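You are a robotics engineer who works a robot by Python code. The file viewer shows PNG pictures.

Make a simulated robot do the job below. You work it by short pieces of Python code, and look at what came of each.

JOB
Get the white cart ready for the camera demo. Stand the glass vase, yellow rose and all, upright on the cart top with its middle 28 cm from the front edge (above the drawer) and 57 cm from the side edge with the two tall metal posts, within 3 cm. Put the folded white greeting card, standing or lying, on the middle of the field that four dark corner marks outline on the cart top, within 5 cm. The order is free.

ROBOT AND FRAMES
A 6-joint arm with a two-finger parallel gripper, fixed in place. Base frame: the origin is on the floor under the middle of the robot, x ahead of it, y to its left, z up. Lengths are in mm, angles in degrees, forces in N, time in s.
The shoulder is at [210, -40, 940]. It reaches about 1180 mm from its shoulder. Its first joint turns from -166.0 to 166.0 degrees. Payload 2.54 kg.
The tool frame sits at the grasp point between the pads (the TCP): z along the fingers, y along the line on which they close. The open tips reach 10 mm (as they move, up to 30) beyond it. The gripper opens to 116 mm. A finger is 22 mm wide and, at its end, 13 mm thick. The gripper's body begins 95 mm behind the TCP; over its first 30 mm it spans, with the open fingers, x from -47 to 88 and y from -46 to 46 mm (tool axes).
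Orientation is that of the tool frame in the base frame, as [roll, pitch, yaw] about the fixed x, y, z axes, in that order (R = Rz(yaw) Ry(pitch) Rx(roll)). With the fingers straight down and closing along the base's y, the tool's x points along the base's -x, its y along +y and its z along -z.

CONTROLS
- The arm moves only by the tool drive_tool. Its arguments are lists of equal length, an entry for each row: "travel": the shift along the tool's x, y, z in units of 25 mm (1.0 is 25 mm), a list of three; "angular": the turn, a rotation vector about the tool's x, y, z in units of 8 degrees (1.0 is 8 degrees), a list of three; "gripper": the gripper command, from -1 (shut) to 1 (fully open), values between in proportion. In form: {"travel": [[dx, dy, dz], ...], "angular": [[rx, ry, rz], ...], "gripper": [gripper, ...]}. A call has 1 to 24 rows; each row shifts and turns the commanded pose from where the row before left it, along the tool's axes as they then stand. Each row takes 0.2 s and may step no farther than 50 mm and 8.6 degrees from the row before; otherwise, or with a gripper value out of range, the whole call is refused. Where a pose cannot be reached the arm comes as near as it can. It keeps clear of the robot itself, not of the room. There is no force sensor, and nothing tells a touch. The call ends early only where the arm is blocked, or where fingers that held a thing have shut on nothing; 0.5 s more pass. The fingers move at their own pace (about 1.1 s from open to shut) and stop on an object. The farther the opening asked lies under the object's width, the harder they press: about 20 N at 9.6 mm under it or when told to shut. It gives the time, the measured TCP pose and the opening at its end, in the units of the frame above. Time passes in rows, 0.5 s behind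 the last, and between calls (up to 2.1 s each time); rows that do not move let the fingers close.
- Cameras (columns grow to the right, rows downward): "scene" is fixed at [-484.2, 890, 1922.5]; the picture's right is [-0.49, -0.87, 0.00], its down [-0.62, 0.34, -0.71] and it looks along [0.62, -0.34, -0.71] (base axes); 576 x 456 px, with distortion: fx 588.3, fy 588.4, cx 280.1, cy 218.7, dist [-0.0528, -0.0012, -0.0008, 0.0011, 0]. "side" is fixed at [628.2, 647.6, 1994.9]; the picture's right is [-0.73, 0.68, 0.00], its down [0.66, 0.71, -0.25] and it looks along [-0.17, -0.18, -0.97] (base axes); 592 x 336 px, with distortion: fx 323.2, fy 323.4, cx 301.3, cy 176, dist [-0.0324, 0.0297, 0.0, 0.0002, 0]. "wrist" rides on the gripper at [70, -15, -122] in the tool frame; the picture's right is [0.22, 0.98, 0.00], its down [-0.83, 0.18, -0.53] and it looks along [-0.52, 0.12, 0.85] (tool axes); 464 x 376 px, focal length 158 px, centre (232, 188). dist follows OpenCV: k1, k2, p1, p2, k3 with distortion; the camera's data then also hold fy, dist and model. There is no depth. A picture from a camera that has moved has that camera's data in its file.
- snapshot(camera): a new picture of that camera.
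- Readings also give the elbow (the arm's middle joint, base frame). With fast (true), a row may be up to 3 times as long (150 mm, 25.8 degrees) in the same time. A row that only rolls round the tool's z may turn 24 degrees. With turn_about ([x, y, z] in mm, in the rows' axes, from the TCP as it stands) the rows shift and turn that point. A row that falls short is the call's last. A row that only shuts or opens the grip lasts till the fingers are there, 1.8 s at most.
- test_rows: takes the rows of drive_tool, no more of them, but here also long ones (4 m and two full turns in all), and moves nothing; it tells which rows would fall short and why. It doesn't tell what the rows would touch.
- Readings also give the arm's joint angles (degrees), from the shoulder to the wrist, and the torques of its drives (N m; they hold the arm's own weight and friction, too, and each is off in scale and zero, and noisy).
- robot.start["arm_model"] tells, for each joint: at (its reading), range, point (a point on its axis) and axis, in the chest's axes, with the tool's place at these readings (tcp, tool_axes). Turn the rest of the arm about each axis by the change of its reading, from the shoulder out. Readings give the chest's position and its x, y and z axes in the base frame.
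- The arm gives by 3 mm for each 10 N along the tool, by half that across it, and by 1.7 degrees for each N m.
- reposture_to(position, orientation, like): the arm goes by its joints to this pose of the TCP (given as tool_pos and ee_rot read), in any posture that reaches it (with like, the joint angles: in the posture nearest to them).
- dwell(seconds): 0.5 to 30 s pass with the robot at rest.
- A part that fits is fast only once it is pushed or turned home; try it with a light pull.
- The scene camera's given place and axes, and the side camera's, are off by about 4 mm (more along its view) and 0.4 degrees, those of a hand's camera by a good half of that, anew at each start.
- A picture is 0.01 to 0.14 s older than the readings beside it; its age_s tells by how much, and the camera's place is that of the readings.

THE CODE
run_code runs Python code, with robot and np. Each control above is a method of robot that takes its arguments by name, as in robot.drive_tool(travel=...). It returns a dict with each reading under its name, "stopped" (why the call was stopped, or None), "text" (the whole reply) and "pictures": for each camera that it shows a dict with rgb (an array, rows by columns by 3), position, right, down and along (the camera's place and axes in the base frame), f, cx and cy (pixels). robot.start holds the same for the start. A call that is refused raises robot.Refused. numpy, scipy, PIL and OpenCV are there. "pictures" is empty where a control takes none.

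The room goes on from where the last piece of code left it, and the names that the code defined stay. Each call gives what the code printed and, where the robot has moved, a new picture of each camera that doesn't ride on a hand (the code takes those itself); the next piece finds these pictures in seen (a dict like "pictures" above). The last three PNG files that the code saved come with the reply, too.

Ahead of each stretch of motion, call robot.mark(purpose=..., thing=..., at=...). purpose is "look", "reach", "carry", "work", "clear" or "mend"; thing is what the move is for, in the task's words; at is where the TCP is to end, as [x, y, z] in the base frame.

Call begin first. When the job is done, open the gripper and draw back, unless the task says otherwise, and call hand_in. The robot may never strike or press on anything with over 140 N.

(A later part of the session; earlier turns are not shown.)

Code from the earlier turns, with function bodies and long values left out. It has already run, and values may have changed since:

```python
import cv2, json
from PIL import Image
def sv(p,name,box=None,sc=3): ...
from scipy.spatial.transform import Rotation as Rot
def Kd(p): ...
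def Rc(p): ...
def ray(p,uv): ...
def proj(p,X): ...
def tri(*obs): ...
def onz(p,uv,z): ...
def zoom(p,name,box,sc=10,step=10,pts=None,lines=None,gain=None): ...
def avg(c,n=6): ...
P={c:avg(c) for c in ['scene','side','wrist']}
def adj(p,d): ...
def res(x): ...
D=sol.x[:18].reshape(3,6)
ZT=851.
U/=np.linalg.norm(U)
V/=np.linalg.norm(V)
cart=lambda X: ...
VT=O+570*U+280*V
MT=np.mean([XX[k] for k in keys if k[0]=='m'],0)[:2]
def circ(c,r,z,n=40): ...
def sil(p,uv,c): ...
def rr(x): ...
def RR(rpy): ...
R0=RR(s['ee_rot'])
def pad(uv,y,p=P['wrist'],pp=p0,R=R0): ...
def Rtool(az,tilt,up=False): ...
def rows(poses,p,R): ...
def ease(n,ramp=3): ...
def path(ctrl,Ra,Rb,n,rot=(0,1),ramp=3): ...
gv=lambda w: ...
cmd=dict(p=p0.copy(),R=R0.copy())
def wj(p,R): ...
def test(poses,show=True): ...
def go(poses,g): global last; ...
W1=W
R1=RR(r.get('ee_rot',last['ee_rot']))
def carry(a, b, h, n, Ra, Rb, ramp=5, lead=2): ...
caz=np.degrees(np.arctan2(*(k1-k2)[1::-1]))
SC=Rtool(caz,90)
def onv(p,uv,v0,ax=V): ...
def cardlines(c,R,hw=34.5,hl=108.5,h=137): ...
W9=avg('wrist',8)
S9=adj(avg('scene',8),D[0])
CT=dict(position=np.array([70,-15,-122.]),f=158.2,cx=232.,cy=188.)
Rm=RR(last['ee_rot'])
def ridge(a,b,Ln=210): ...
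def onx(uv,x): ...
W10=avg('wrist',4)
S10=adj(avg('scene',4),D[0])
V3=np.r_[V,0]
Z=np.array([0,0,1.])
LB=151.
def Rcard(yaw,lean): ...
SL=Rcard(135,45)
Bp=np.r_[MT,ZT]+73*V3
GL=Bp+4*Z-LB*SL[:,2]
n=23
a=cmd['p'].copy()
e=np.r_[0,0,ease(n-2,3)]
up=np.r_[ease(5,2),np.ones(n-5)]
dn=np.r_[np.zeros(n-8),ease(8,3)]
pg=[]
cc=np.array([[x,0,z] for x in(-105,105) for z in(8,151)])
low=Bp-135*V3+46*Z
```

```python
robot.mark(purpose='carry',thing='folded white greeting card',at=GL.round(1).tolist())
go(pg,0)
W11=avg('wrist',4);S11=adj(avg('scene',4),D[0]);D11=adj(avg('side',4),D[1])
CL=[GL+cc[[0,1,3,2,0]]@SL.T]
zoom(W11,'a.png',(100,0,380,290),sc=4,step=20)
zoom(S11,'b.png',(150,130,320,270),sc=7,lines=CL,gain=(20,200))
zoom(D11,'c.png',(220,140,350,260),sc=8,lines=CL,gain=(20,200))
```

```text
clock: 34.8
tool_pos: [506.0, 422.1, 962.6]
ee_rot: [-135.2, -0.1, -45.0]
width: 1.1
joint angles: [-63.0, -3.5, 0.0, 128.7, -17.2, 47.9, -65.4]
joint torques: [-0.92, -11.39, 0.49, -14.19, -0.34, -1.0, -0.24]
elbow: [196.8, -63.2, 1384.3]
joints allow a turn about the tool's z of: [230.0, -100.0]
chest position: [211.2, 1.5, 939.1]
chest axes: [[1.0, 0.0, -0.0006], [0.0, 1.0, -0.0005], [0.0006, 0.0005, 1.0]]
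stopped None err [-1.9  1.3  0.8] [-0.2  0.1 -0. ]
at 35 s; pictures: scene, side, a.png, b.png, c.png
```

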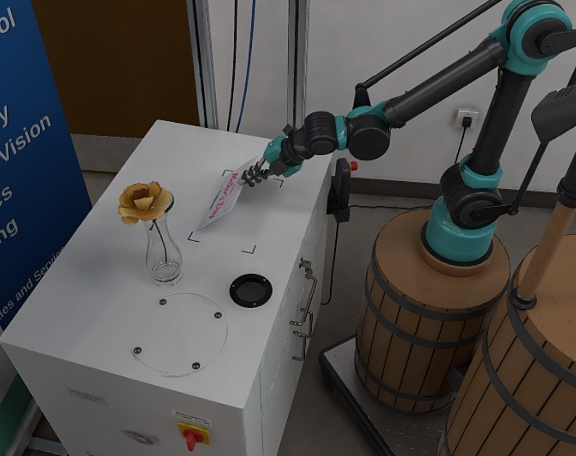

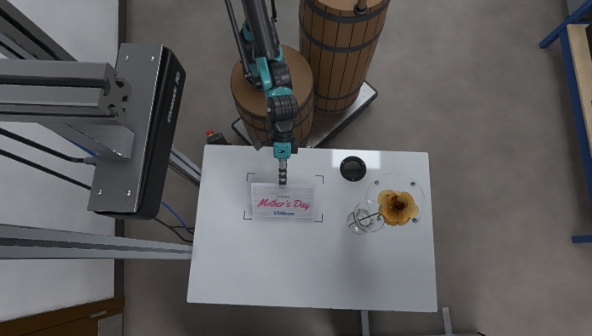

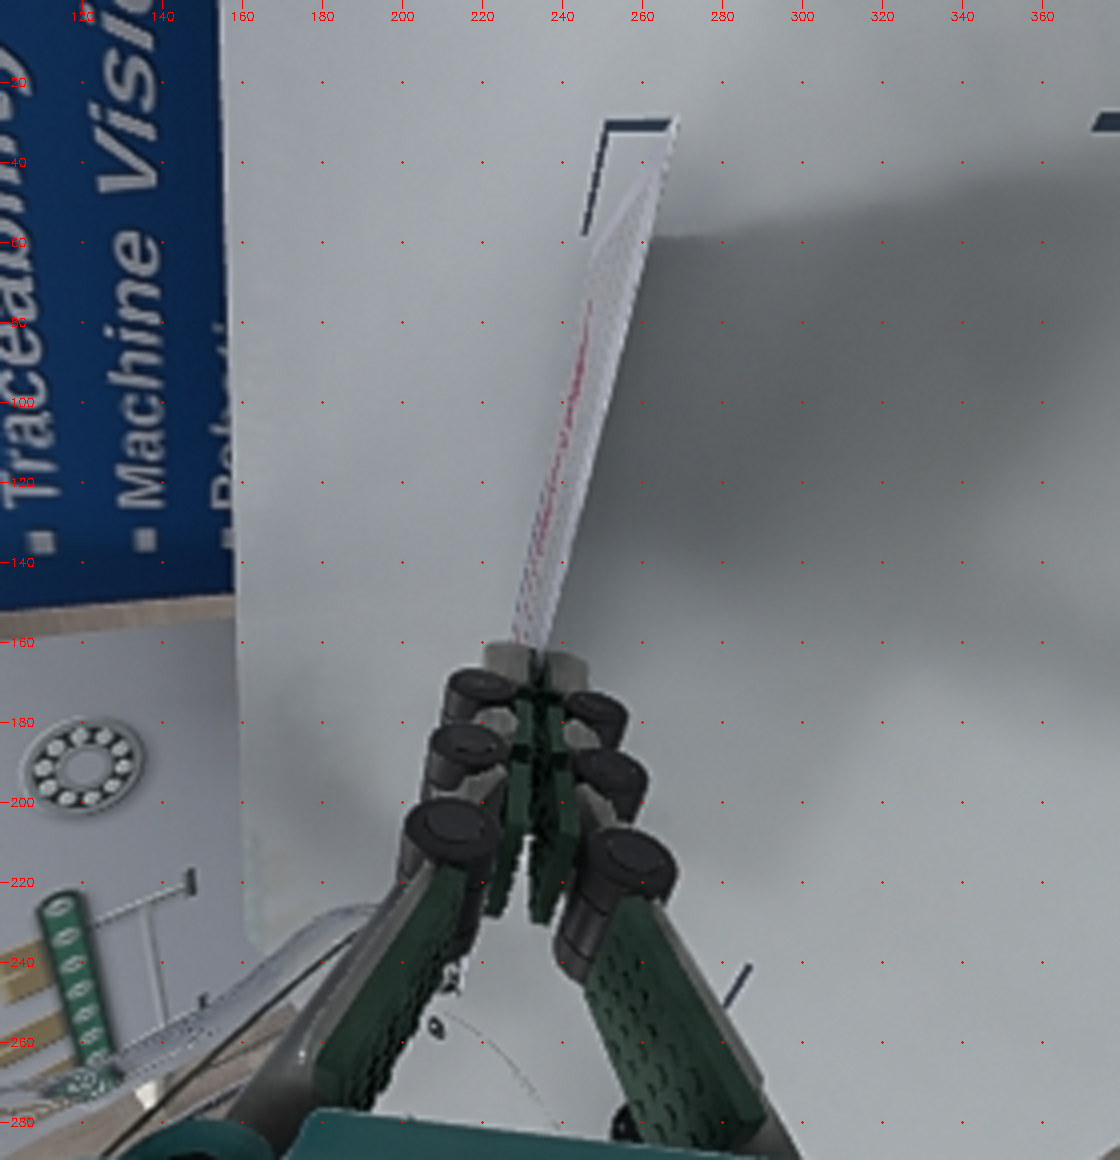

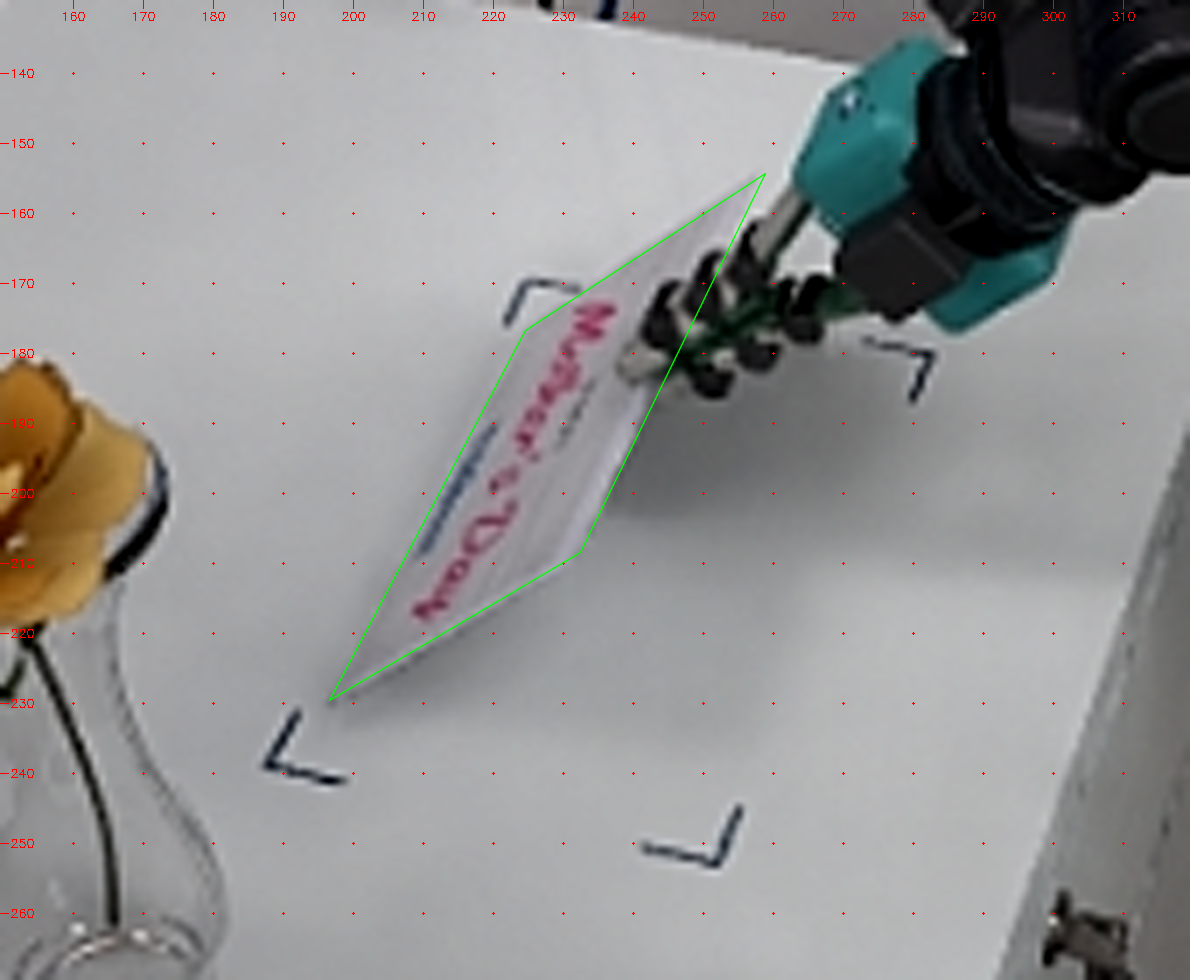

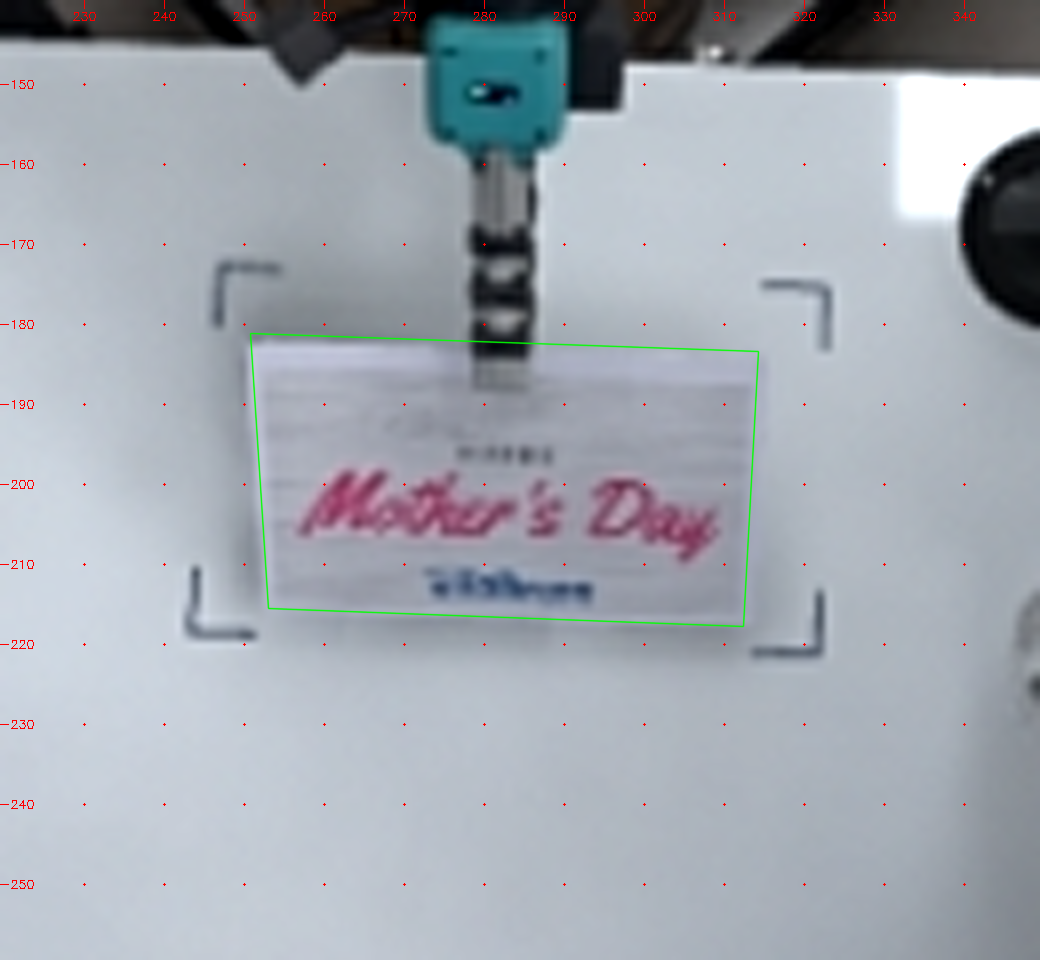

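```python
def lay(phi,w):
    f=np.radians(phi);return Bp+143*(-np.cos(f)*V3+np.sin(f)*Z)-SL@np.array([0,w/2,8.])
t0=GL-3.5*Z
e=ease(8,2.5);w=np.full(8,24.);phi0=45-np.degrees(12/143)
ph=[(GL-2*Z,SL),(t0,SL),(t0,SL)]+[(lay(phi0+(11.5-phi0)*x,ww),SL) for x,ww in zip(e,w)]
print([ (cart(p)[1].round(1),(p[2]-ZT).round(1)) for p,_ in ph])
test(ph,False)
robot.mark(purpose='carry',thing='folded white greeting card',at=ph[-1][0].round(1).tolist())
go(ph,np.r_[0,0,24,w])
W12=avg('wrist',4);S12=adj(avg('scene',4),D[0]);D12=adj(avg('side',4),D[1])
zoom(W12,'a.png',(100,0,380,290),sc=4,step=20)
zoom(S12,'b.png',(150,130,320,270),sc=7,gain=(20,200))
zoom(D12,'c.png',(220,140,350,260),sc=8,gain=(20,200))
```

```text
[(np.float64(155.5), np.float64(108.8)), (np.float64(155.5), np.float64(107.3)), (np.float64(155.5), np.float64(107.3)), (np.float64(154.5), np.float64(104.8)), (np.float64(149.0), np.float64(97.7)), (np.float64(142.3), np.float64(87.4)), (np.float64(136.4), np.float64(76.5)), (np.float64(131.5), np.float64(65.2)), (np.float64(127.6), np.float64(53.4)), (np.float64(125.4), np.float64(44.7)), (np.float64(125.0), np.float64(42.7))]
n 11 max 12.25 0.0 every row is in reach
clock: 37.9
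tool_pos: [485.3, 399.5, 894.2]
ee_rot: [-135.2, -0.1, -45.0]
width: 24.3
joint angles: [-64.2, 1.8, 0.0, 143.1, -18.3, 48.3, -63.8]
joint torques: [-1.77, -11.59, 0.4, -11.79, -0.35, -0.93, -0.1]
elbow: [219.0, -28.3, 1387.2]
joints allow a turn about the tool's z of: [230.0, -100.0]
chest position: [211.2, 1.5, 939.1]
chest axes: [[1.0, 0.0, -0.0006], [0.0, 1.0, -0.0005], [0.0006, 0.0005, 1.0]]
stopped None err [-1.3  0.6  0.5] [-0.2  0.1 -0. ]
at 38 s; pictures: scene, side, a.png, b.png, c.png
```

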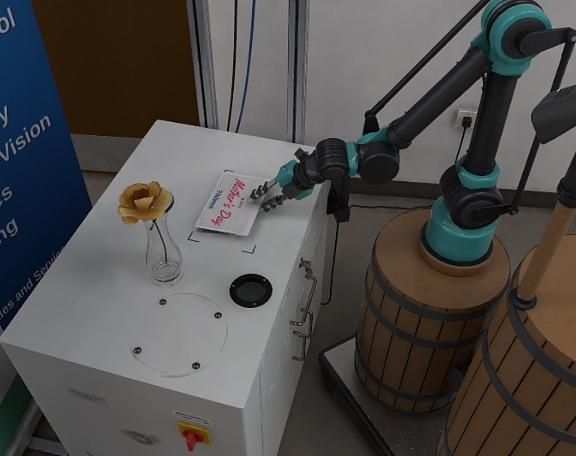

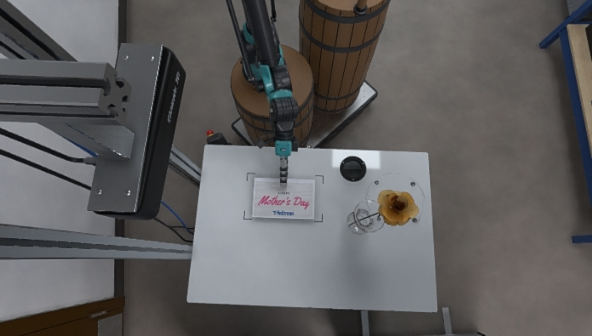

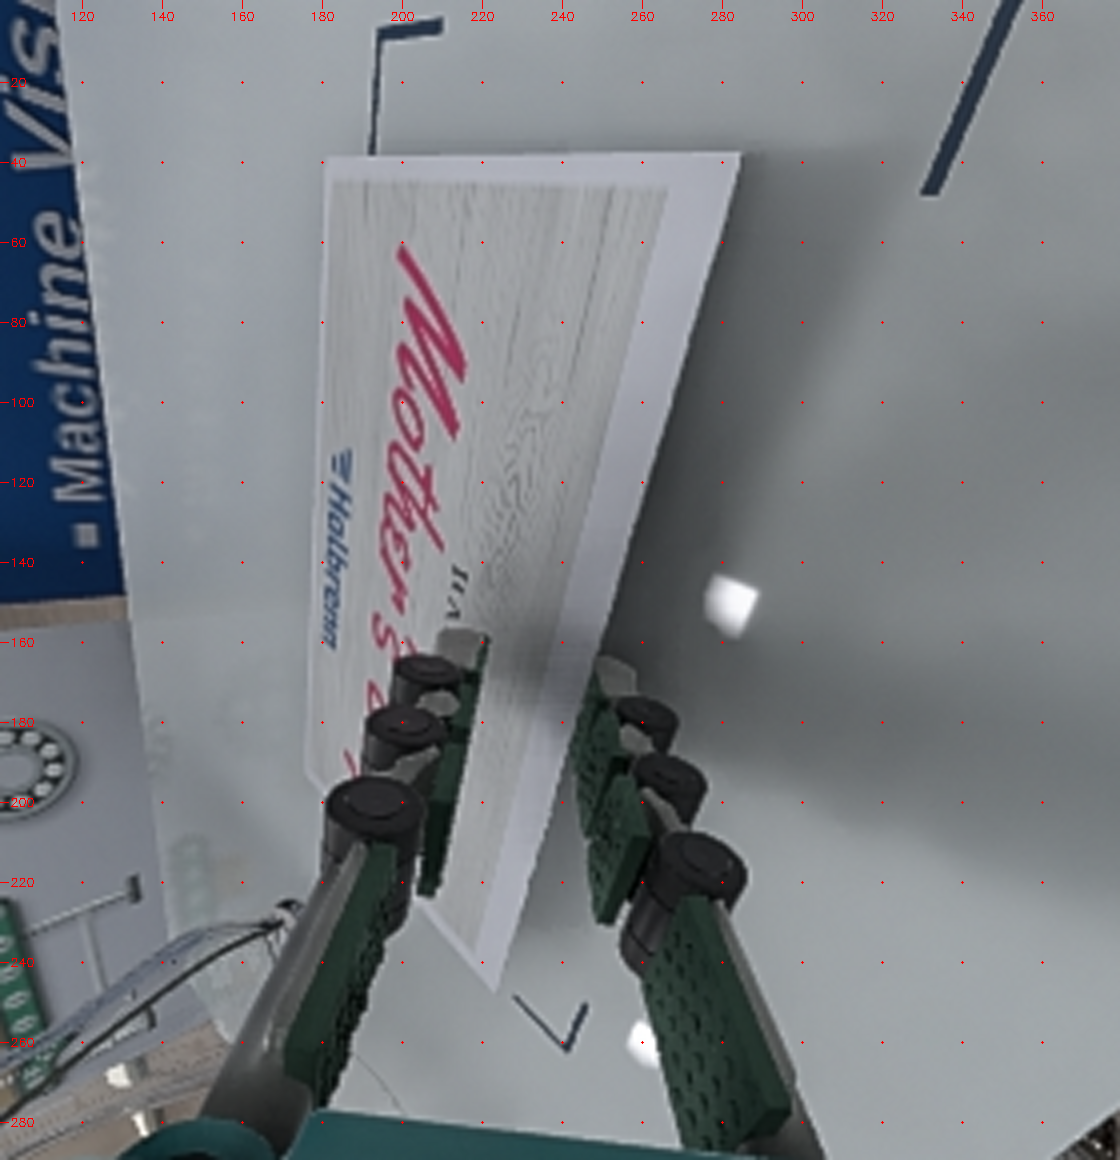

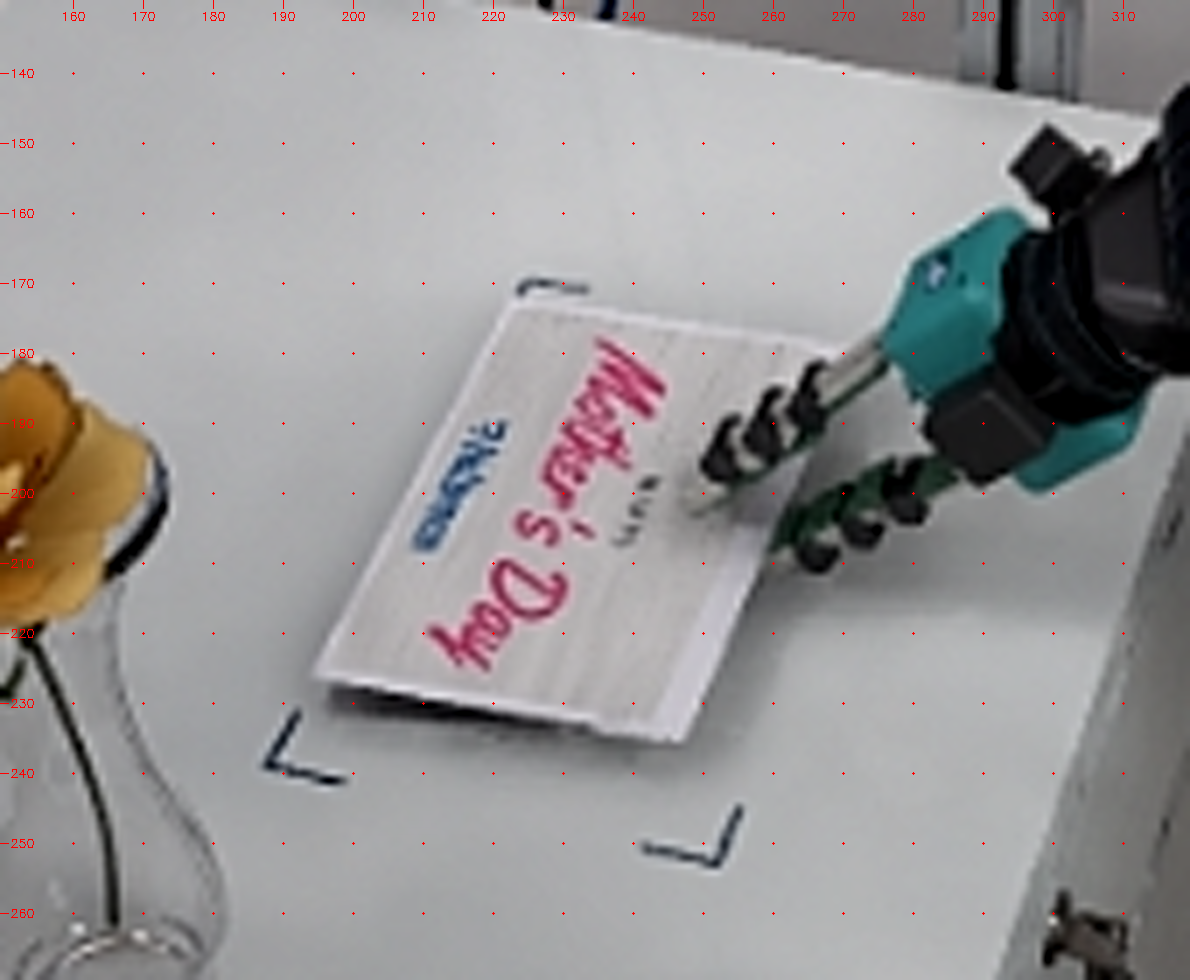

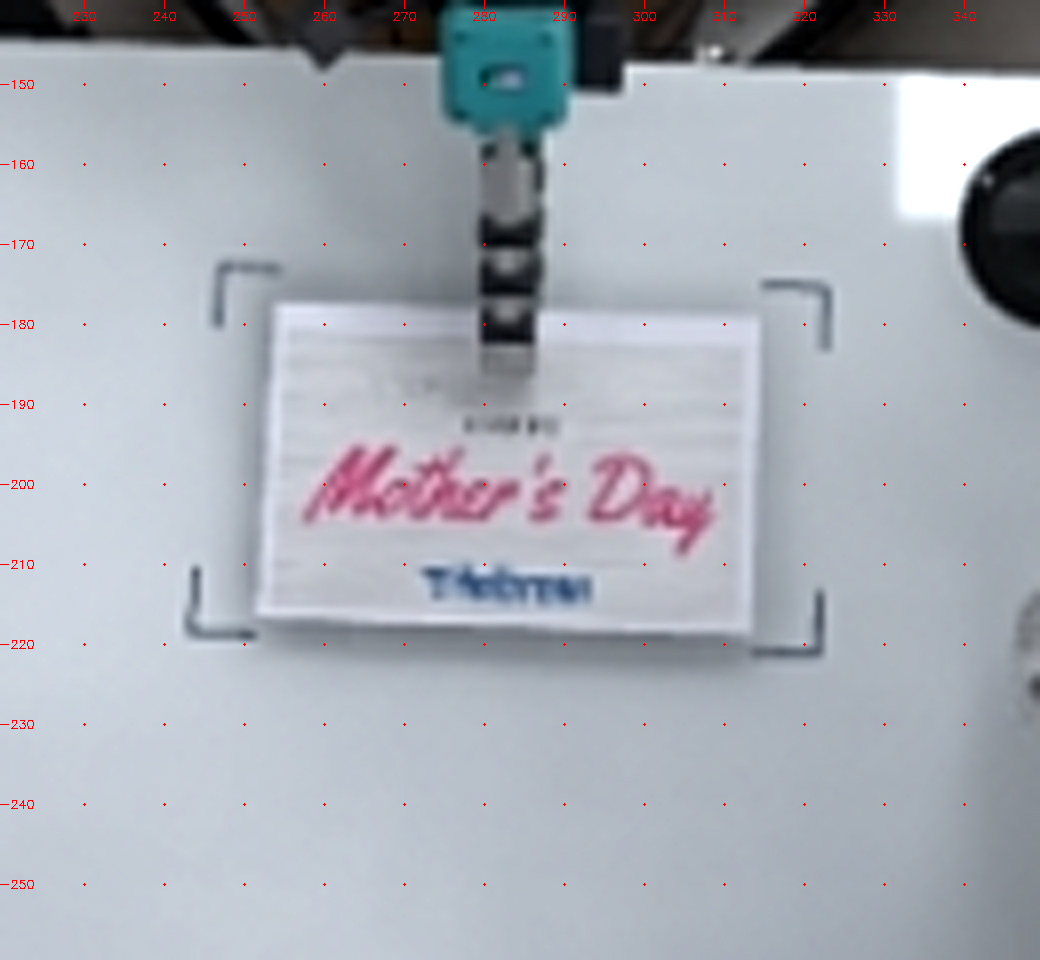

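```python
a=cmd['p'].copy()
bk=[2,8,17,28,40,52,62,70,76,80,82,82.5];upz=[0,0,0,0,3,14,34,60,88,112,127,130]
pi=[(a-b*V3+u*Z,SL) for b,u in zip(bk,upz)]
test(pi,False)
robot.mark(purpose='clear',thing='folded white greeting card',at=pi[-1][0].round(1).tolist())
go(pi,[24]*6+[40,60,80,100,116,116])
W13=avg('wrist',4);S13=adj(avg('scene',6),D[0]);D13=adj(avg('side',6),D[1])
zoom(W13,'a.png',(0,0,464,376),sc=2.5,step=20)
zoom(S13,'b.png',(105,150,305,300),sc=7,gain=(20,220))
zoom(D13,'c.png',(235,150,435,260),sc=7,gain=(20,220))
```

```text
n 12 max 28.749999999999996 0.0 every row is in reach
clock: 40.9
tool_pos: [426.5, 340.5, 1024.7]
ee_rot: [-134.9, 0.1, -45.2]
width: 115.1
joint angles: [-70.1, -25.9, 0.0, 111.1, -23.1, 50.1, -56.2]
joint torques: [-1.82, -2.78, 0.55, -17.01, -0.56, -0.88, -0.16]
elbow: [142.0, -221.8, 1341.0]
joints allow a turn about the tool's z of: [230.0, -110.0]
chest position: [211.1, 1.0, 939.1]
chest axes: [[1.0, 0.0, -0.0005], [0.0, 1.0, 0.0], [0.0005, 0.0, 1.0]]
stopped None err [-2.   0.1  1. ] [ 0.1 -0.  -0.2]
at 41 s; pictures: scene, side, a.png, b.png, c.png
```

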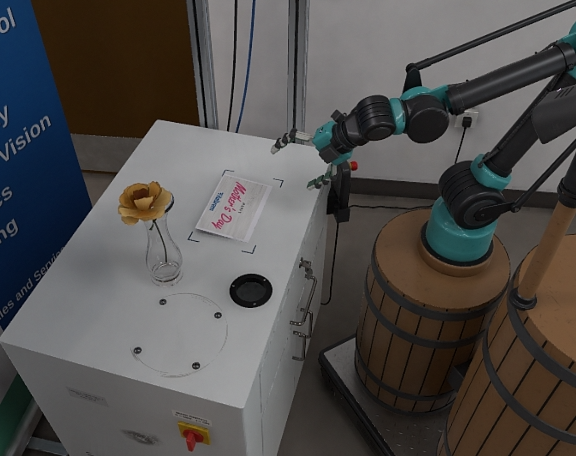

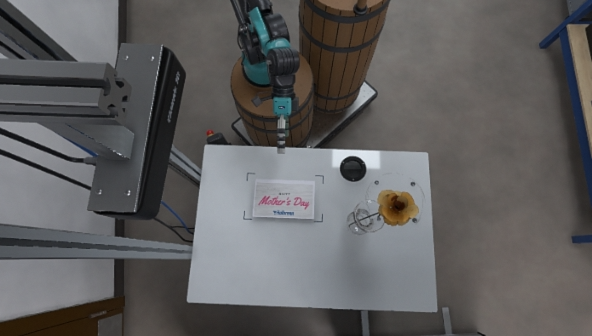

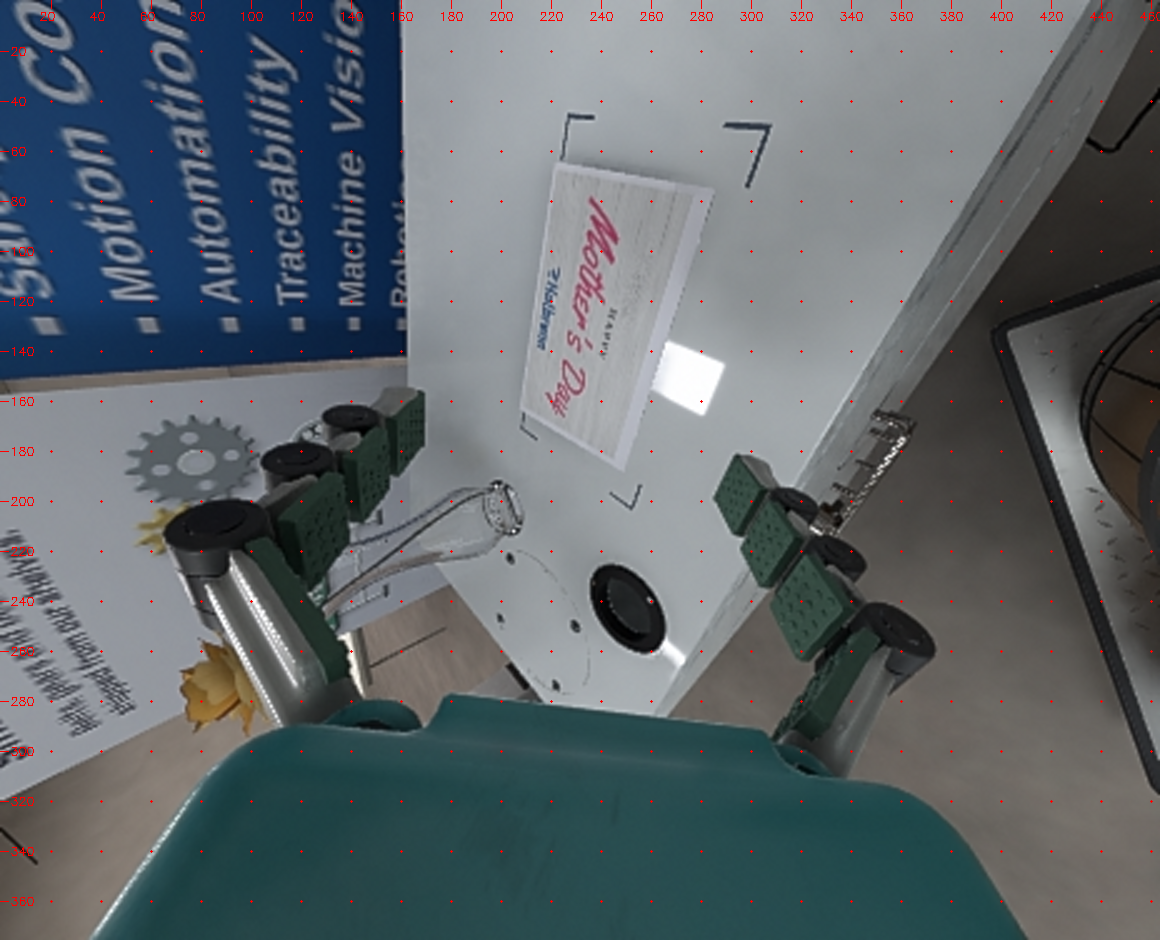

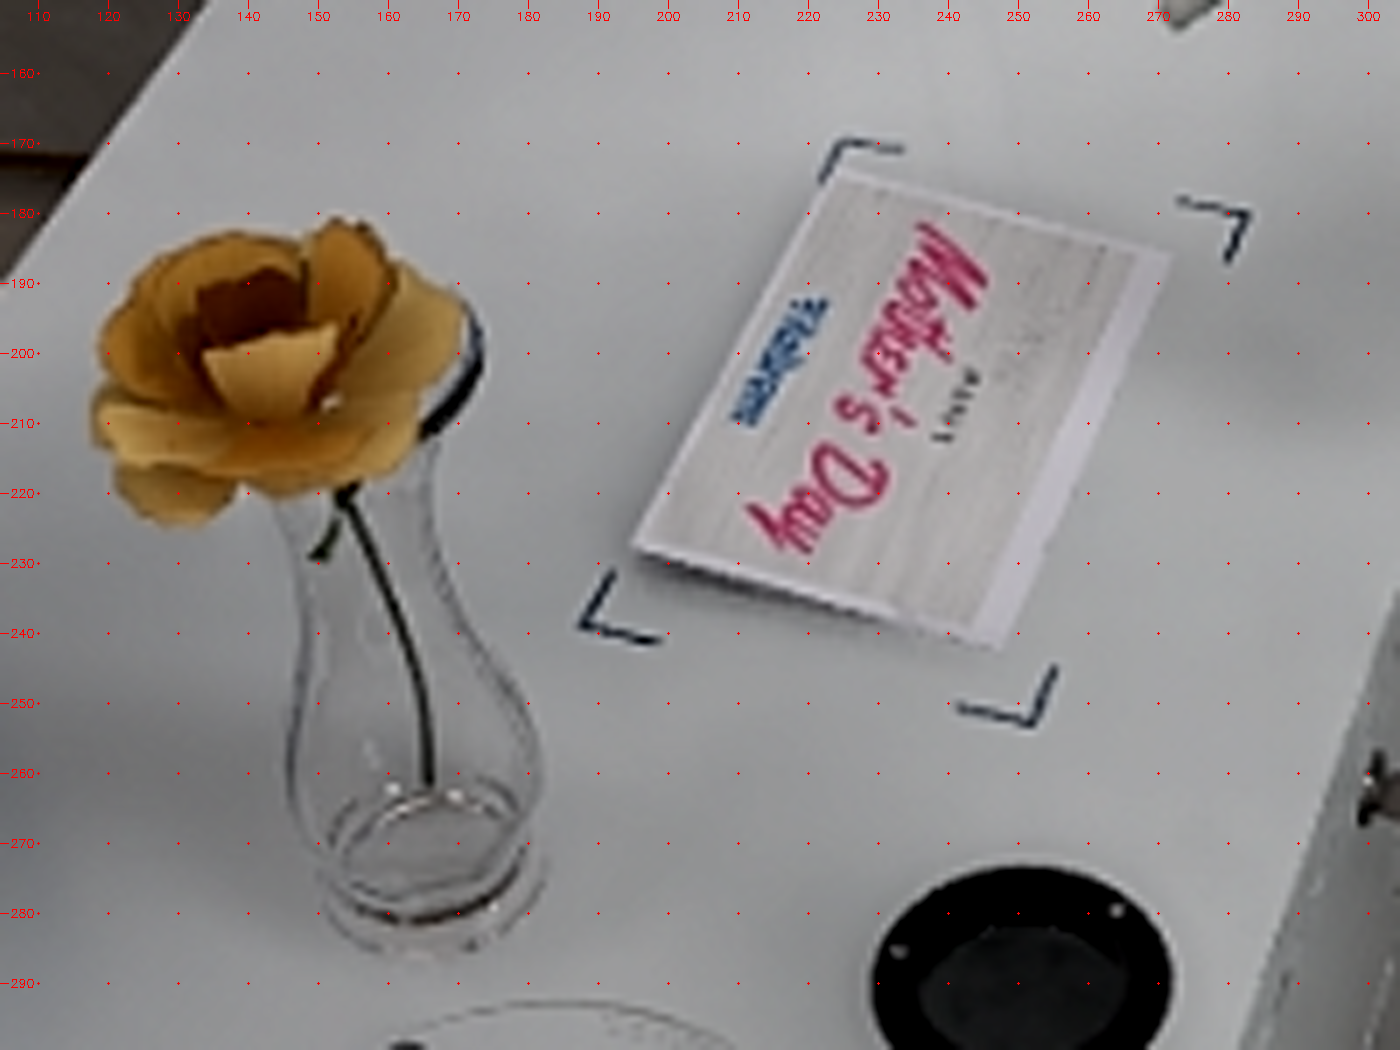

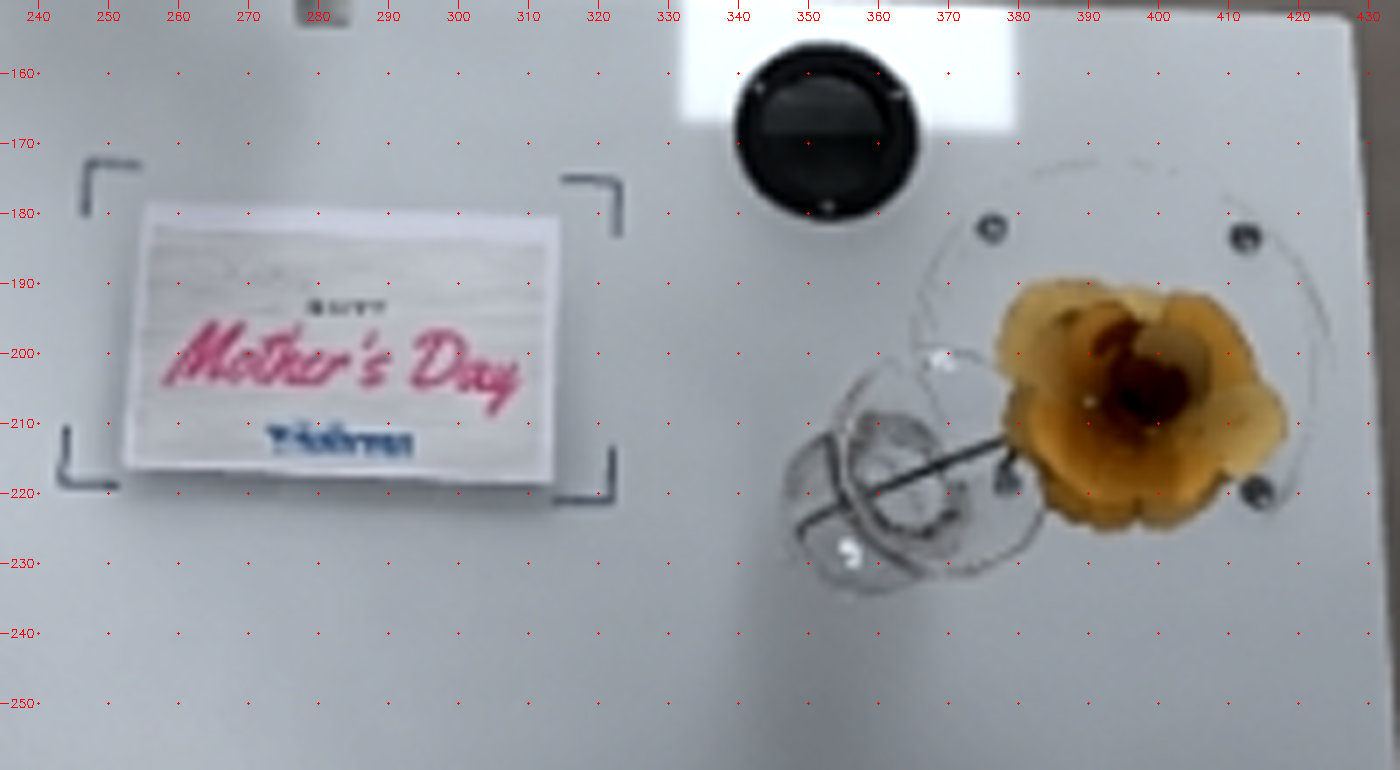

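```python
cs=[tri((S13,a),(D13,b))[0] for a,b in [((223.5,174),(252.2,216.5)),((272,185.6),(255.2,178.3)),((247.4,242.3),(314.5,180.4)),((194.6,227.6),(313.3,218.7))]]
print('card',cart(np.mean(cs,0)),'field',cart(MT),[c[2] for c in cs])
vb=tri((S13,(166.5,275.5)),(W13,(201,202.5)));vr=tri((S13,(151.8,202)),(D13,(369,215.8)))
print('vase base',cart(vb[0]),vb,'rim',cart(vr[0]),vr)
Image.fromarray(cv2.resize(np.hstack([P['scene']['rgb'][130:456,150:380],S13['rgb'][130:456,150:380]]),None,fx=3,fy=3,interpolation=cv2.INTER_CUBIC)).save('a.png')
```

```text
card [310.3 196.2] field [309.5 189.3] [np.float64(862.3), np.float64(853.8), np.float64(852.8), np.float64(863.8)]
vase base [570.6 279. ] (array([410. , 692.2, 853.3]), [1.9, 1.9]) rim [567. 279.] (array([ 412.6,  689.7, 1085.3]), [0.8, 0.8])
at 41 s; pictures: a.png
```

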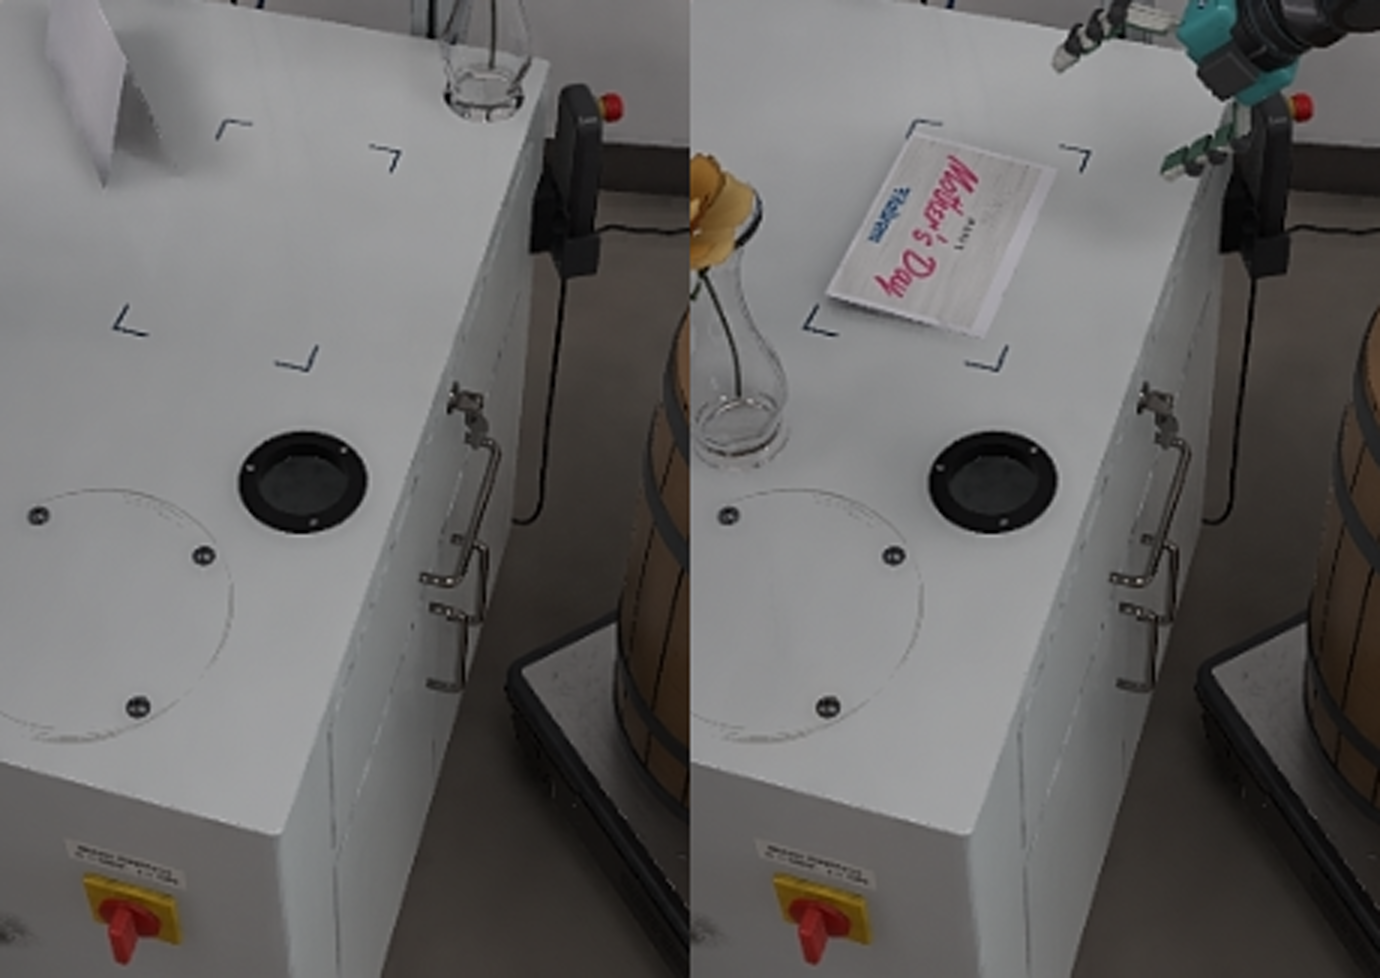

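Request:
hand_in()

```text
Handed in.
```

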